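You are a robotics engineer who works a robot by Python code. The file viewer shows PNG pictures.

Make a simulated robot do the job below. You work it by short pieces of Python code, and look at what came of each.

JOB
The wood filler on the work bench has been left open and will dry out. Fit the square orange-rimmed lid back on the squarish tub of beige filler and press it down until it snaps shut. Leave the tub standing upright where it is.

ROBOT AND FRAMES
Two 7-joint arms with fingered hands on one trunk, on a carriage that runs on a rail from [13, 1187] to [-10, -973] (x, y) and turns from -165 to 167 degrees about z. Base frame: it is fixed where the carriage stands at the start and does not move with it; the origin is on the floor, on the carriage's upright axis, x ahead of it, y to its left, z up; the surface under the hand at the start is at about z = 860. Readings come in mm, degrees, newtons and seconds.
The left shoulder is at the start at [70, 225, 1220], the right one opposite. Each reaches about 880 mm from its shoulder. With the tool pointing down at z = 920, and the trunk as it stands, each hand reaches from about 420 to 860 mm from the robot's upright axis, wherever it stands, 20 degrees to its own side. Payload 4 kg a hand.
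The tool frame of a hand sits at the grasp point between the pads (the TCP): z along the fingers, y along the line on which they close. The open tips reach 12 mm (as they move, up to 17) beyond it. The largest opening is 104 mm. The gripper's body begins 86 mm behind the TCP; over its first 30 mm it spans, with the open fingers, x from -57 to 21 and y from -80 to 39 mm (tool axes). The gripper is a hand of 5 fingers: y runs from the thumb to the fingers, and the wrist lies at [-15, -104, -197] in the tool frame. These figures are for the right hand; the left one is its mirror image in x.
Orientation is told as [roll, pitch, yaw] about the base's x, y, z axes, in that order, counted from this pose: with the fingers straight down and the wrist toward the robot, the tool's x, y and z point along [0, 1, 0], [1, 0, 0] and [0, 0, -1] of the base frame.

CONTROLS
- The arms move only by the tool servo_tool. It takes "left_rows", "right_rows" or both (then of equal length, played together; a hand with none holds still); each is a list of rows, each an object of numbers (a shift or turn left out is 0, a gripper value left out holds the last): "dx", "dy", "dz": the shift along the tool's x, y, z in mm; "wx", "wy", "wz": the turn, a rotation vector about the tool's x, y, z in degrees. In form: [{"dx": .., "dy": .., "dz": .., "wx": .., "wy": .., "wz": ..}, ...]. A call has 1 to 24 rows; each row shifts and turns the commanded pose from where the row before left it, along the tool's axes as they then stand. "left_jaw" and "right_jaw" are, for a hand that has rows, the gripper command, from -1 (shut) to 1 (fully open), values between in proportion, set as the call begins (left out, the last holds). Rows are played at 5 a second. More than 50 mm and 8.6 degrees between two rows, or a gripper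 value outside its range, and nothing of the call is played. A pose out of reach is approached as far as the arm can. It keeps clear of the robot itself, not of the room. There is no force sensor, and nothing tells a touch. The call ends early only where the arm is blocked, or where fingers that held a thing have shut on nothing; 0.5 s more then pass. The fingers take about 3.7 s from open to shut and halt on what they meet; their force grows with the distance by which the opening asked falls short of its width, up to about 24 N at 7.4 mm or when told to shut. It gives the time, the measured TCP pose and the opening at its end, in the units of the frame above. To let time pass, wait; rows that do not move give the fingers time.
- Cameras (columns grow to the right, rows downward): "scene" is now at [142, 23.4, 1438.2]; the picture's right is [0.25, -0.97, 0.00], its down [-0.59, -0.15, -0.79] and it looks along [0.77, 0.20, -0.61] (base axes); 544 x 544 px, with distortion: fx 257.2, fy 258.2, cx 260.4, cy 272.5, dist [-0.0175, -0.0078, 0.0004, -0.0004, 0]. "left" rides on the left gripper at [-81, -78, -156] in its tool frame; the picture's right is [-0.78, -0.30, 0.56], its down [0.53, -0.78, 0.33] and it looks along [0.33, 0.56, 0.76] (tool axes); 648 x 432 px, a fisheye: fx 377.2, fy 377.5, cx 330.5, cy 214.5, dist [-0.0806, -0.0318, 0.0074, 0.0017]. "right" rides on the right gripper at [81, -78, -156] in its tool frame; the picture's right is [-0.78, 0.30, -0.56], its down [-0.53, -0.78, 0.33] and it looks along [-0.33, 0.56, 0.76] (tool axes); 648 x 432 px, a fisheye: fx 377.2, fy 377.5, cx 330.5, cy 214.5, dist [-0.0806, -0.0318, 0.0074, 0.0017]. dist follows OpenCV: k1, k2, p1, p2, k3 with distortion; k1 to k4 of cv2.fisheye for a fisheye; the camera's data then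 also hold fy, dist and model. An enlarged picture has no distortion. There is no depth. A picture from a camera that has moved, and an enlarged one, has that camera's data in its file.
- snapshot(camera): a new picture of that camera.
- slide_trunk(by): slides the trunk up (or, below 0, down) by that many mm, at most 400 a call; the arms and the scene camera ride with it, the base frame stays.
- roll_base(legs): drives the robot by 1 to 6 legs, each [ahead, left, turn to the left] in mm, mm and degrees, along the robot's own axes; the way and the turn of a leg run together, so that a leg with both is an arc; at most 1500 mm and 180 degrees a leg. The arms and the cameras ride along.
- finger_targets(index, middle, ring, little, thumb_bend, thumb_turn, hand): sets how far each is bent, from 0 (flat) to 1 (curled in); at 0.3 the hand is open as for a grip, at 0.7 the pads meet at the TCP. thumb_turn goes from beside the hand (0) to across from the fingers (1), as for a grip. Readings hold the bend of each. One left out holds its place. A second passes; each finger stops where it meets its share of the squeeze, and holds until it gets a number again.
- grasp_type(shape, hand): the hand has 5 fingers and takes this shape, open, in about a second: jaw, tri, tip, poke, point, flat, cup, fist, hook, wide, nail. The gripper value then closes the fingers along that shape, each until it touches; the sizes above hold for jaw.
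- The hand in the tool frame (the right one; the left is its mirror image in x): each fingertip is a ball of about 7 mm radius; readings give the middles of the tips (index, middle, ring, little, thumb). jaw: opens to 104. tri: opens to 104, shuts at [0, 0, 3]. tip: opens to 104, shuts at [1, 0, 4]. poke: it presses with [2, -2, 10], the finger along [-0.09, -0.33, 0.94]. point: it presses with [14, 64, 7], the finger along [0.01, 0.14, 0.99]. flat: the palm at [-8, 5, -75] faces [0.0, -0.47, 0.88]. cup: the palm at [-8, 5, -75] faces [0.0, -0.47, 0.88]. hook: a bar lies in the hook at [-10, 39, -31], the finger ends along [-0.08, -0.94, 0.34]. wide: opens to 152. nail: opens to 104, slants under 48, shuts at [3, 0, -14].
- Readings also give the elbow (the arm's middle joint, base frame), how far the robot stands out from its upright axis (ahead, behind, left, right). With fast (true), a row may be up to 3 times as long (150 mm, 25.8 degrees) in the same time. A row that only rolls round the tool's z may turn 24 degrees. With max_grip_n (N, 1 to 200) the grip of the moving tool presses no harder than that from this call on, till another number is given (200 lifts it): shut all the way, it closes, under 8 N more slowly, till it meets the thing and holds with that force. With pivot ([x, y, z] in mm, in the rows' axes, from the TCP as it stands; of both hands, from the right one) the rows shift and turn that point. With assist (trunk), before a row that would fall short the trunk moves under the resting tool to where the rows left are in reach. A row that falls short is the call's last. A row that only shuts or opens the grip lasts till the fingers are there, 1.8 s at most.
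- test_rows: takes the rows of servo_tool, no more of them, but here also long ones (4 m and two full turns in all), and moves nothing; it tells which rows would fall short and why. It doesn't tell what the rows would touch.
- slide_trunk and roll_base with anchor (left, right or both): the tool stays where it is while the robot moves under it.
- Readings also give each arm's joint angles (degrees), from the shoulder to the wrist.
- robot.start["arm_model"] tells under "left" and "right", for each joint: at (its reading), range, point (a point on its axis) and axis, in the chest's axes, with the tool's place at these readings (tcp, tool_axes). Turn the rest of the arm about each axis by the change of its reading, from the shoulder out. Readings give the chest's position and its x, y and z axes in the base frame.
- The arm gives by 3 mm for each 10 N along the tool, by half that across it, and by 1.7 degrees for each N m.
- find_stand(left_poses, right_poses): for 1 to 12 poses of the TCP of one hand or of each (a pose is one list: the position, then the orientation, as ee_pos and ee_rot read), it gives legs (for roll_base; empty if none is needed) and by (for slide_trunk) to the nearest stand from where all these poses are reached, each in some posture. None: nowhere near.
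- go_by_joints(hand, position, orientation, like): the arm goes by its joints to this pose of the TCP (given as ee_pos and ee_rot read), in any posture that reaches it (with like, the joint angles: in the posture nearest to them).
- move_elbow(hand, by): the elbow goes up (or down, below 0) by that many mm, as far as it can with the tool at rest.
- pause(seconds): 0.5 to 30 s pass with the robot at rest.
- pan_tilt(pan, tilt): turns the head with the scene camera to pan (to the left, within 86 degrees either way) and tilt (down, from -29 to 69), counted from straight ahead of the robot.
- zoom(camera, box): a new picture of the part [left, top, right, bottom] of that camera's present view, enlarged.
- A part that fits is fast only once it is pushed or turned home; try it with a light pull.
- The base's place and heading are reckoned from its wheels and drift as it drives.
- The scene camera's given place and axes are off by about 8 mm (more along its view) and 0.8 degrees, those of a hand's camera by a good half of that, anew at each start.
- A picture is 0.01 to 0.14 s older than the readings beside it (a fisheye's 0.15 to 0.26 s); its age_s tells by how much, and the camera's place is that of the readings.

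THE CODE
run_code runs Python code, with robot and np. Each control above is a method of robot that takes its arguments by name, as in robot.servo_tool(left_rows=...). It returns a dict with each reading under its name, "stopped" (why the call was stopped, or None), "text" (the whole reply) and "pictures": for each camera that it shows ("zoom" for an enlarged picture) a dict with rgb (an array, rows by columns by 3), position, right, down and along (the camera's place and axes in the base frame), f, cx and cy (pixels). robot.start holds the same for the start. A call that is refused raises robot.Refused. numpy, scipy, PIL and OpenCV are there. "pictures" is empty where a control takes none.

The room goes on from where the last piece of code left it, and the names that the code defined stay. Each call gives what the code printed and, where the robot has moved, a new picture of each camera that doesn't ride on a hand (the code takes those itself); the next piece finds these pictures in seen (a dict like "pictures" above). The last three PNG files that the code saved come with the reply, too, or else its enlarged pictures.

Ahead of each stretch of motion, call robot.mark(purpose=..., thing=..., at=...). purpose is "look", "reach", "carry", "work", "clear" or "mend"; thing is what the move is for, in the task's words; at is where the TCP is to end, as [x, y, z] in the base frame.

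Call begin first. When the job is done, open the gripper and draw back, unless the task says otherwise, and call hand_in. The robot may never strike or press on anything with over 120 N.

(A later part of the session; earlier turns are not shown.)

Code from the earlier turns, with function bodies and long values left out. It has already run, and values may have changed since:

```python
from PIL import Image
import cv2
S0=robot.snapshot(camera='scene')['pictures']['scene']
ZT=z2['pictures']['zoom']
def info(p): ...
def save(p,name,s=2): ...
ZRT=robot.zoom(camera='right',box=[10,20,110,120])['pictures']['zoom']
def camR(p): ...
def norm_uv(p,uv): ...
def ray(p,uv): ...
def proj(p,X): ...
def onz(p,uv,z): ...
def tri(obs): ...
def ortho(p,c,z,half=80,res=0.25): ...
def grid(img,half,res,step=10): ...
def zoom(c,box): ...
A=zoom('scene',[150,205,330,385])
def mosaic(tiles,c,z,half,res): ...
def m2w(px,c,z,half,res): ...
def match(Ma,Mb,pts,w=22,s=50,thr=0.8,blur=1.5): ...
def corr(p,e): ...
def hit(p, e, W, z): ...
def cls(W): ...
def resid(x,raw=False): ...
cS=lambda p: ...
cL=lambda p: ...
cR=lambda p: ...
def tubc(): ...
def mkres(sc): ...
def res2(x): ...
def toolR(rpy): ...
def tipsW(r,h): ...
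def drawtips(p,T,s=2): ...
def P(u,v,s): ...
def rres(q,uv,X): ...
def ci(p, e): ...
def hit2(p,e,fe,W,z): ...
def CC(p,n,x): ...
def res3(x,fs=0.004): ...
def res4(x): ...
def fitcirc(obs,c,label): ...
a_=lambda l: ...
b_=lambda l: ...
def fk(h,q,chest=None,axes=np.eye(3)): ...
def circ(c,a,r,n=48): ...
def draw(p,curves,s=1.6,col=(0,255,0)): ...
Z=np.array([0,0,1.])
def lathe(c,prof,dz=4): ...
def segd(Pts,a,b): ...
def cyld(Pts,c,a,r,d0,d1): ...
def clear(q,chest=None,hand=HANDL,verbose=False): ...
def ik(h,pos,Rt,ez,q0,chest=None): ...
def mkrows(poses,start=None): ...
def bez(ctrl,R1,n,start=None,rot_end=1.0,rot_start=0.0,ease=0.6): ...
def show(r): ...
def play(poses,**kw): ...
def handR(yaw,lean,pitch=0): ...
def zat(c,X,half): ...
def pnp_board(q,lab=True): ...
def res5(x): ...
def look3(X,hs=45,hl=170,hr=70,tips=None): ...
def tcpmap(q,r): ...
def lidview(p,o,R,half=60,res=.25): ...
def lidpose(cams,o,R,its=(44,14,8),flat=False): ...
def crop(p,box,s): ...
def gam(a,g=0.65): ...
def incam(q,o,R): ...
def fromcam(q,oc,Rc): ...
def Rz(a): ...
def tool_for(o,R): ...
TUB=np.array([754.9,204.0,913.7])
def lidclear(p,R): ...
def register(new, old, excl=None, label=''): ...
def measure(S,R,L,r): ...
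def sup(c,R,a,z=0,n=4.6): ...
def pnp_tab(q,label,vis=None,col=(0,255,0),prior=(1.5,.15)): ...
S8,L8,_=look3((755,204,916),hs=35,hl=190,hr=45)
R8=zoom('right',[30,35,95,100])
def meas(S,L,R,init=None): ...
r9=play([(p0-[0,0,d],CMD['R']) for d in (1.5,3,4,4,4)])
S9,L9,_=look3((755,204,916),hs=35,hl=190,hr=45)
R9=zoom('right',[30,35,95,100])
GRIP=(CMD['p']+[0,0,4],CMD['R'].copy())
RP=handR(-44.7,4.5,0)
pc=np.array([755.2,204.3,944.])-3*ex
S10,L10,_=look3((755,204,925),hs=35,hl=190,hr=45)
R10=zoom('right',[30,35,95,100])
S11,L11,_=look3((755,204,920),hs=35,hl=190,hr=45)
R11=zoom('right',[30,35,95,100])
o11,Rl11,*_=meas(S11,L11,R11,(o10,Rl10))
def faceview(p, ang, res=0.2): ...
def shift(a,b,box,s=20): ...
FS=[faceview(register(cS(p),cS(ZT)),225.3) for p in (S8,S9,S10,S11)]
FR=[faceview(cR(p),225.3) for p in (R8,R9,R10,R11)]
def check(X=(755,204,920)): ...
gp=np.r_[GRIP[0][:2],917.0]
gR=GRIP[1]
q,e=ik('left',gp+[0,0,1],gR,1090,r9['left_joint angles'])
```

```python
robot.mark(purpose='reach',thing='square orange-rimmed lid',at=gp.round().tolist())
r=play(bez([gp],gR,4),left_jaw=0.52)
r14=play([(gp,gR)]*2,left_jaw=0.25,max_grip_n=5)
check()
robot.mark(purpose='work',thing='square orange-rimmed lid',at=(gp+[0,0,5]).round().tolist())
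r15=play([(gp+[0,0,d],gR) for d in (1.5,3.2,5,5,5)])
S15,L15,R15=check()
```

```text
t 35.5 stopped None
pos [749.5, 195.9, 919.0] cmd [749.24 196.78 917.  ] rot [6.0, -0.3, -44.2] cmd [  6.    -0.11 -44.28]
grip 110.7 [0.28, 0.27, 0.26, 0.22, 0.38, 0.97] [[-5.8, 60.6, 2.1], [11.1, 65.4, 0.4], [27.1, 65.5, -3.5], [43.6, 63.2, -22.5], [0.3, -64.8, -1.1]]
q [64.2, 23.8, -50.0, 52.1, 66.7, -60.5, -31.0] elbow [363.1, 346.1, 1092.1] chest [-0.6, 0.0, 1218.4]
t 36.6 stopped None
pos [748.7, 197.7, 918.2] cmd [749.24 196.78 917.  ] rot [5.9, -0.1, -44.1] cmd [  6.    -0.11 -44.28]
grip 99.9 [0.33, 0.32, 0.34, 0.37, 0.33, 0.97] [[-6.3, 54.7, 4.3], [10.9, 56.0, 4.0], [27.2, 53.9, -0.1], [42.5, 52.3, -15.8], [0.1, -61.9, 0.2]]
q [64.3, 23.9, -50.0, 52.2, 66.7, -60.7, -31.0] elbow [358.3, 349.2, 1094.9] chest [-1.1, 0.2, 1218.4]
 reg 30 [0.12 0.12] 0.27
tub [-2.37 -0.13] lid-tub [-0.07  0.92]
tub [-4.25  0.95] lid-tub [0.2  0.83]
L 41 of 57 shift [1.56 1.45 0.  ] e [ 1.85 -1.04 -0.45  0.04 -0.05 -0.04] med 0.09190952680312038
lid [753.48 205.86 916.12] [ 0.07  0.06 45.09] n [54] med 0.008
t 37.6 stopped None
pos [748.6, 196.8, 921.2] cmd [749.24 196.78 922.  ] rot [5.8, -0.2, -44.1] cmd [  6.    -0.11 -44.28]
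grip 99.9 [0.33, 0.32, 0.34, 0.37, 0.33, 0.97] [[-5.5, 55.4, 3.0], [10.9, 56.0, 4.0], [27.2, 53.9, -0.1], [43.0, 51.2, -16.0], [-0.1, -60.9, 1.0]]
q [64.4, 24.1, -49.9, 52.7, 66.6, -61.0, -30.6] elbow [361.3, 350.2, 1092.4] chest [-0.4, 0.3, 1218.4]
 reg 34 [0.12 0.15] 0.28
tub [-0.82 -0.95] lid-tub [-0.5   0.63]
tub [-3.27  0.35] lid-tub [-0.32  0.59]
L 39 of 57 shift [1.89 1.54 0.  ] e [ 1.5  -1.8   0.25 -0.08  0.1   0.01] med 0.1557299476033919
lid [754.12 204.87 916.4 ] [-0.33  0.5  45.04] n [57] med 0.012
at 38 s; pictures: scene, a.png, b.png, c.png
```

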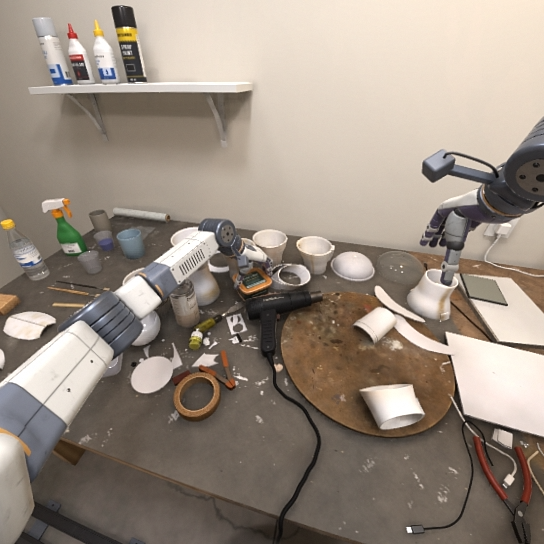

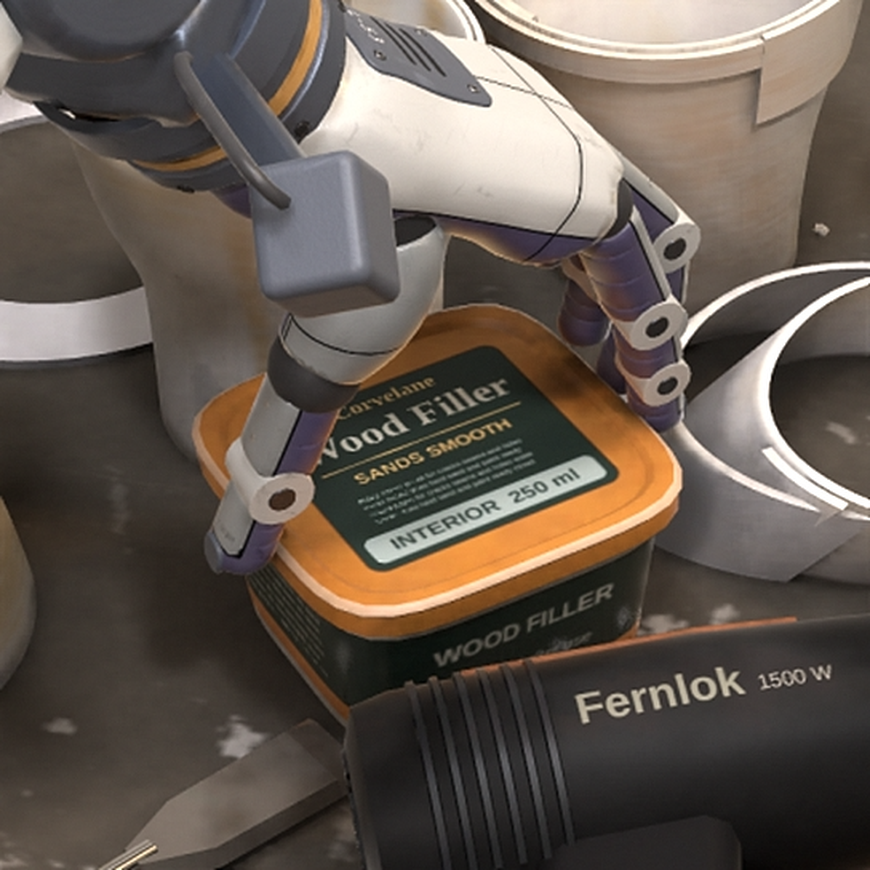

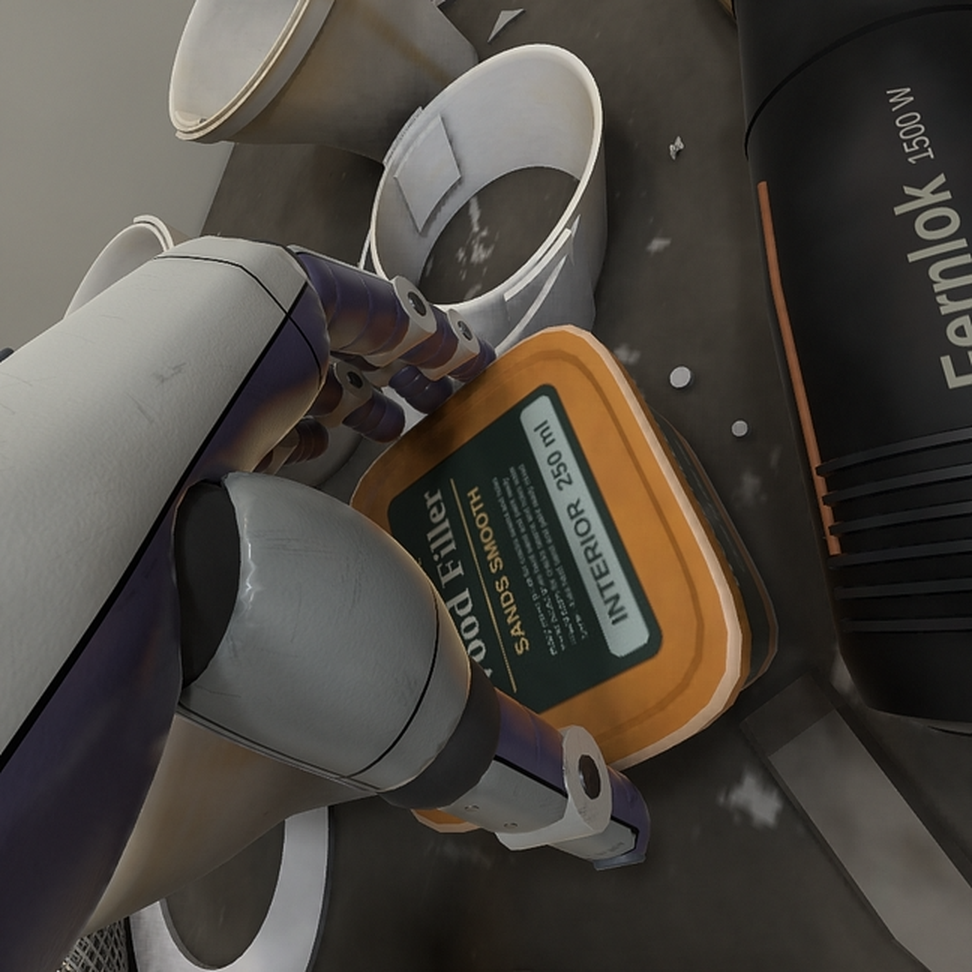

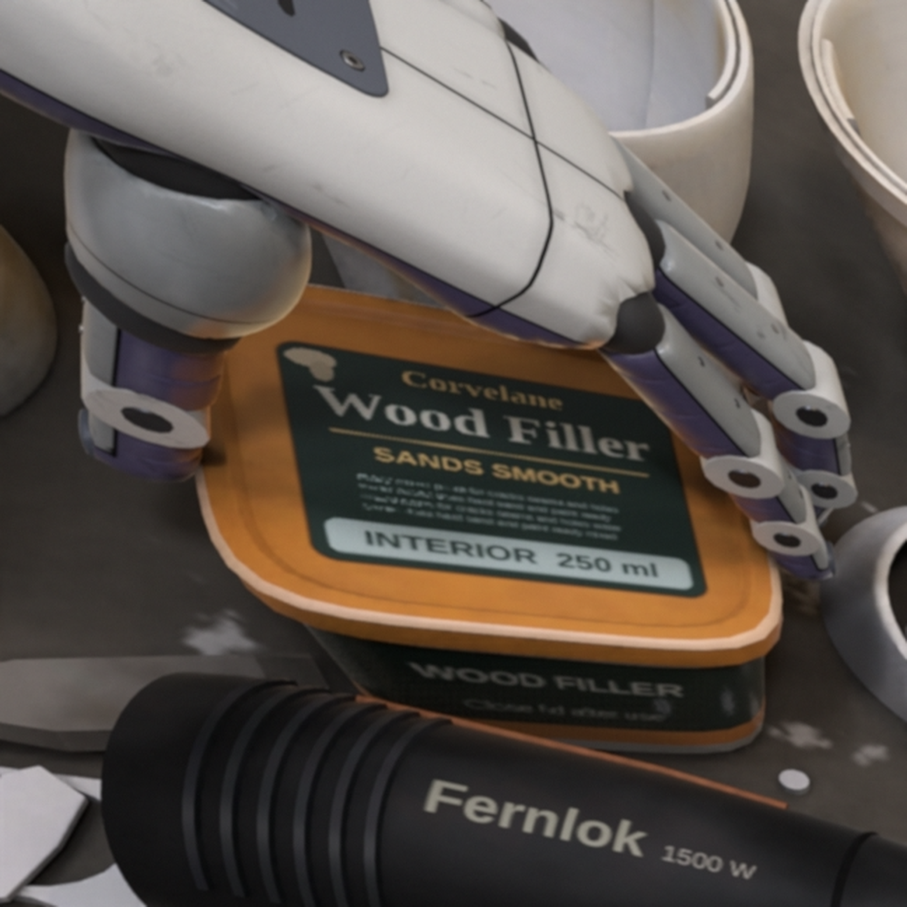

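```python
end=np.array([620,150,1070.])
back=bez([gp+[0,0,50],gp+[-40,-30,100],end],gR,12,start=(gp+[0,0,2.5],gR),ease=0.9)
q=r15['left_joint angles']; worst=99
for p,R in back:
    q,e=ik('left',p,R,1090+(p[2]-918)*.3,q); worst=min(worst,min(v[1] for v in clear(q).values()))
print('least clearance',worst); assert worst>=8
robot.mark(purpose='clear',thing='square orange-rimmed lid',at=end.tolist())
r16=play([(gp+[0,0,d],gR) for d in (3,2.5,2.5,2.5)]+back,left_jaw=0.54,max_grip_n=200)
Sf=zoom('scene',[215,245,305,335]); Rf=zoom('right',[30,35,95,100]); Af=zoom('scene',[150,205,330,385]); Sall=robot.snapshot(camera='scene')['pictures']['scene']
sf=register(cS(Sf),cS(ZT)); rf=register(cR(Rf),cR(ZRT))
for F,f,bt,bl in ((FS,faceview(sf,225.3),(180,325,440,380),(110,140,470,200)),(FR,faceview(cR(Rf),225.3),(170,335,440,390),(140,140,470,210))):
    print('tub',shift(F[1],f,bt,40),'lid-tub',shift(F[1],f,bl,40)-shift(F[1],f,bt,40))
Image.fromarray(np.hstack([cv2.resize(Sf['rgb'],(800,800)),cv2.resize(Rf['rgb'],(800,800))])).save('a.png')
save(np.hstack([A['rgb'],Af['rgb']]),'b.png',1.5)
save(np.clip(np.abs(Sall['rgb'].astype(int)-S0['rgb'])*3,0,255).astype(np.uint8),'c.png',1.8)
```

```text
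least clearance 15
t 41.3 stopped None
pos [619.8, 151.0, 1072.1] cmd [ 620.  150. 1070.] rot [5.9, -0.3, -44.0] cmd [  6.    -0.11 -44.28]
grip 113.3 [0.27, 0.26, 0.26, 0.23, 0.11, 0.97] [[-5.6, 60.9, 1.9], [10.2, 66.0, 1.2], [27.8, 65.6, -4.8], [43.3, 63.2, -23.3], [0.5, -65.7, -2.1]]
q [66.8, 36.9, -47.7, 95.8, 65.4, -81.1, 0.2] elbow [334.6, 416.4, 1123.3] chest [-1.1, -0.7, 1220.3]
 reg 116 [-0.04  0.05] 0.12
 reg 10 [ 4.09 -0.26] 0.76
tub [-0.84  0.07] lid-tub [-0.19  0.8 ]
tub [-2.77  1.08] lid-tub [-0.08  0.74]
at 41 s; pictures: scene, a.png, b.png, c.png
```

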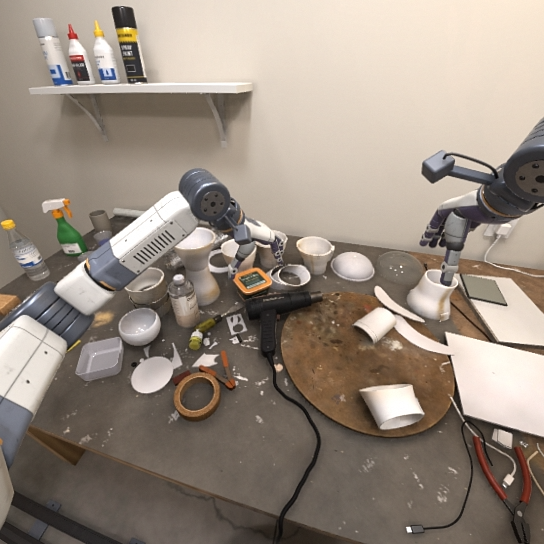

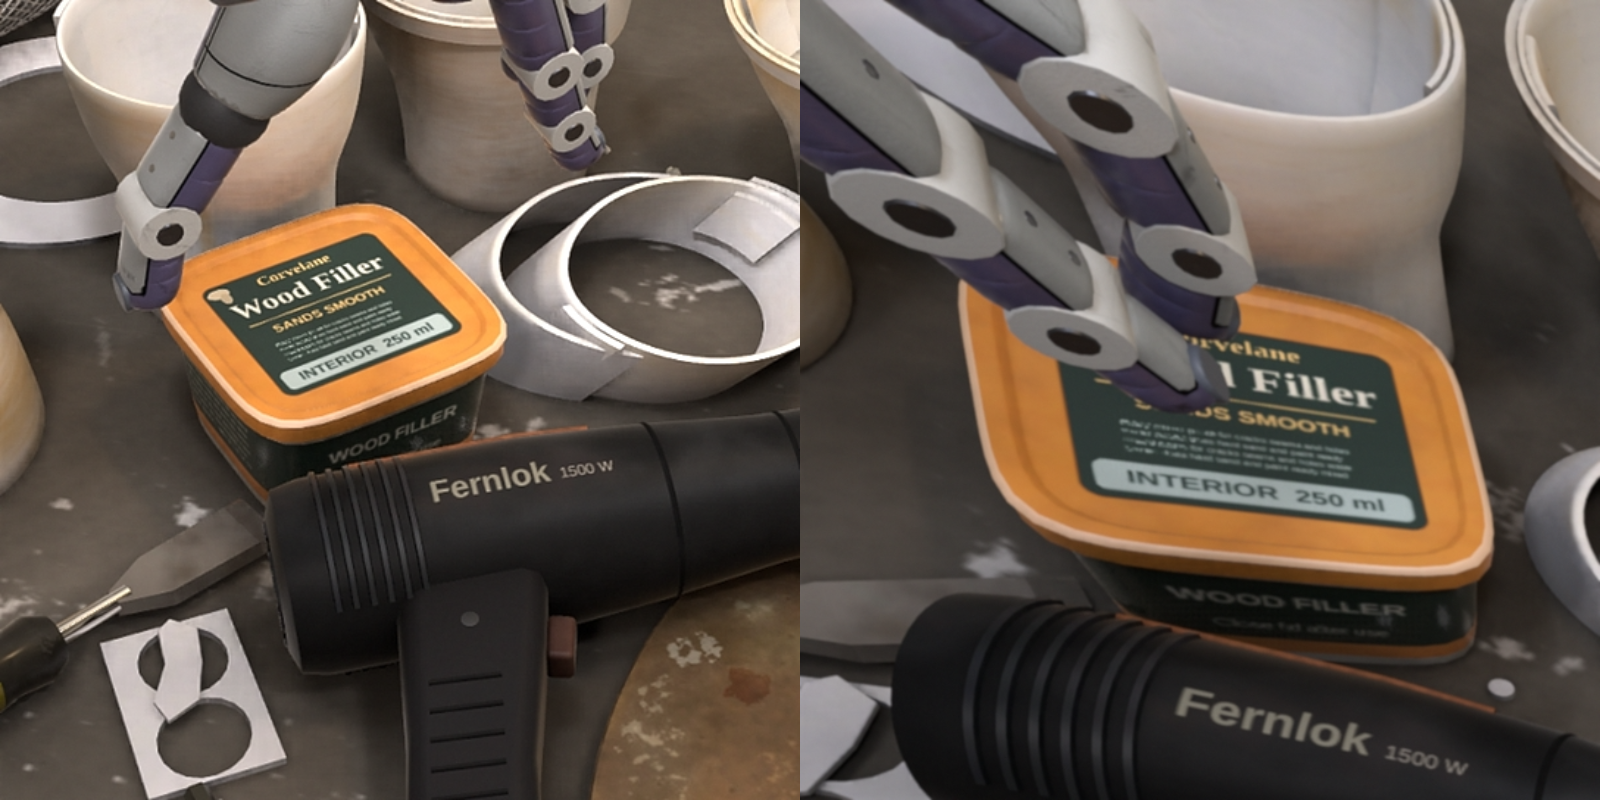

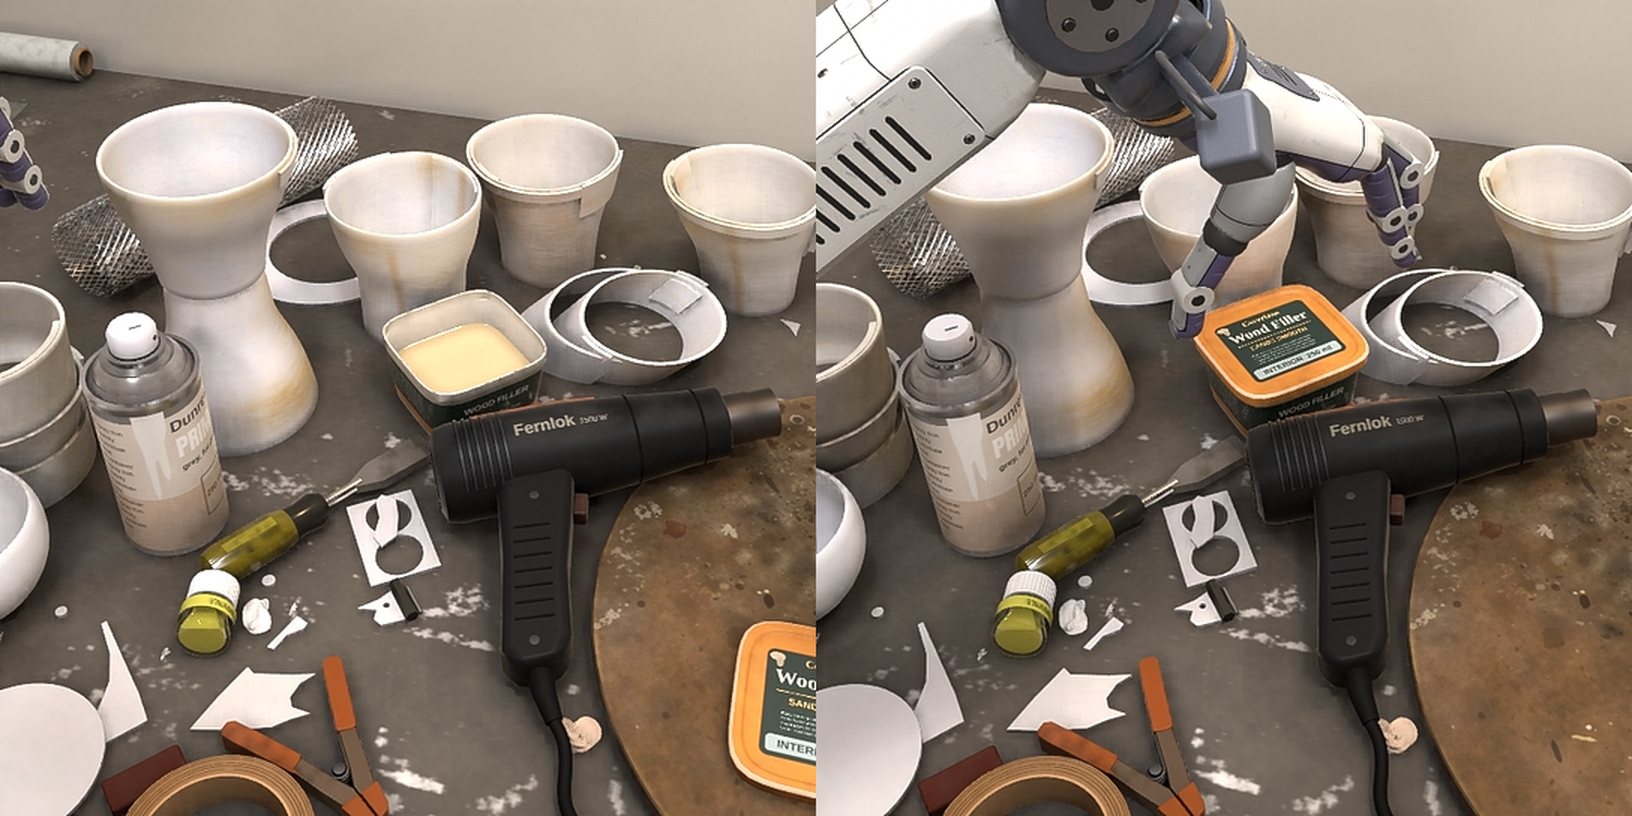

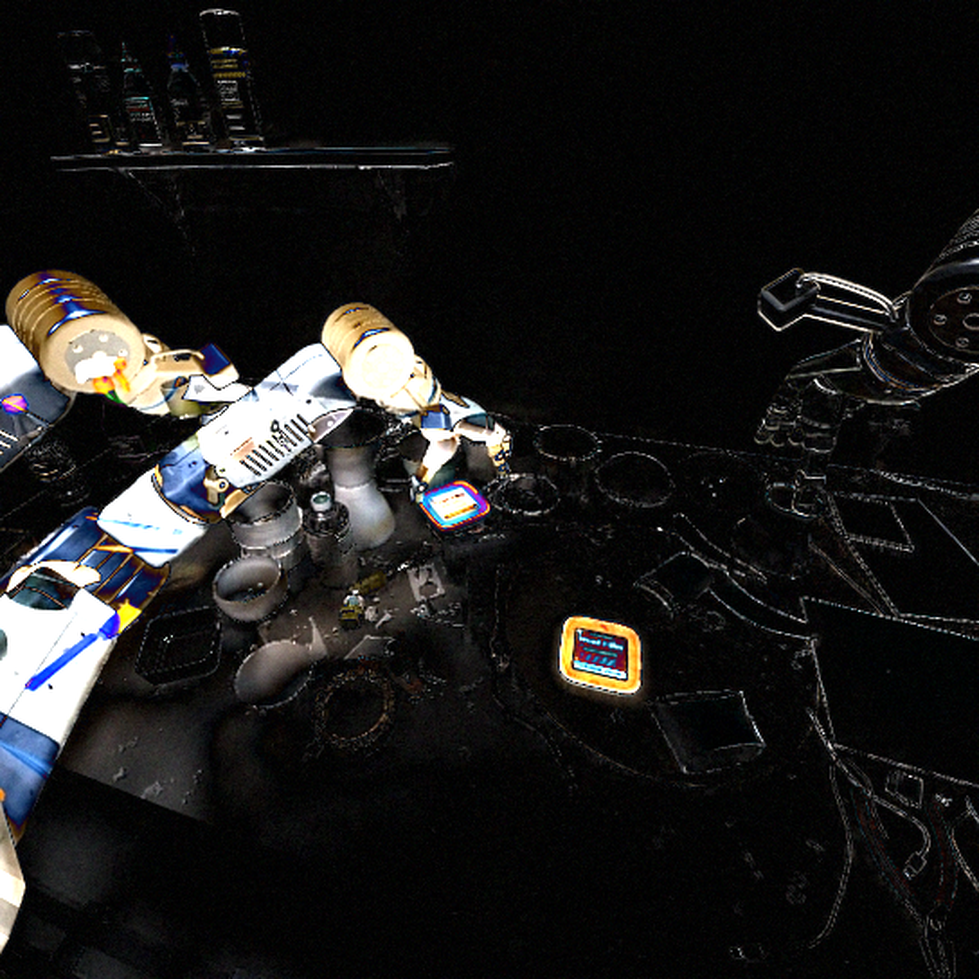

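Request:
hand_in()

```text
Handed in.
```

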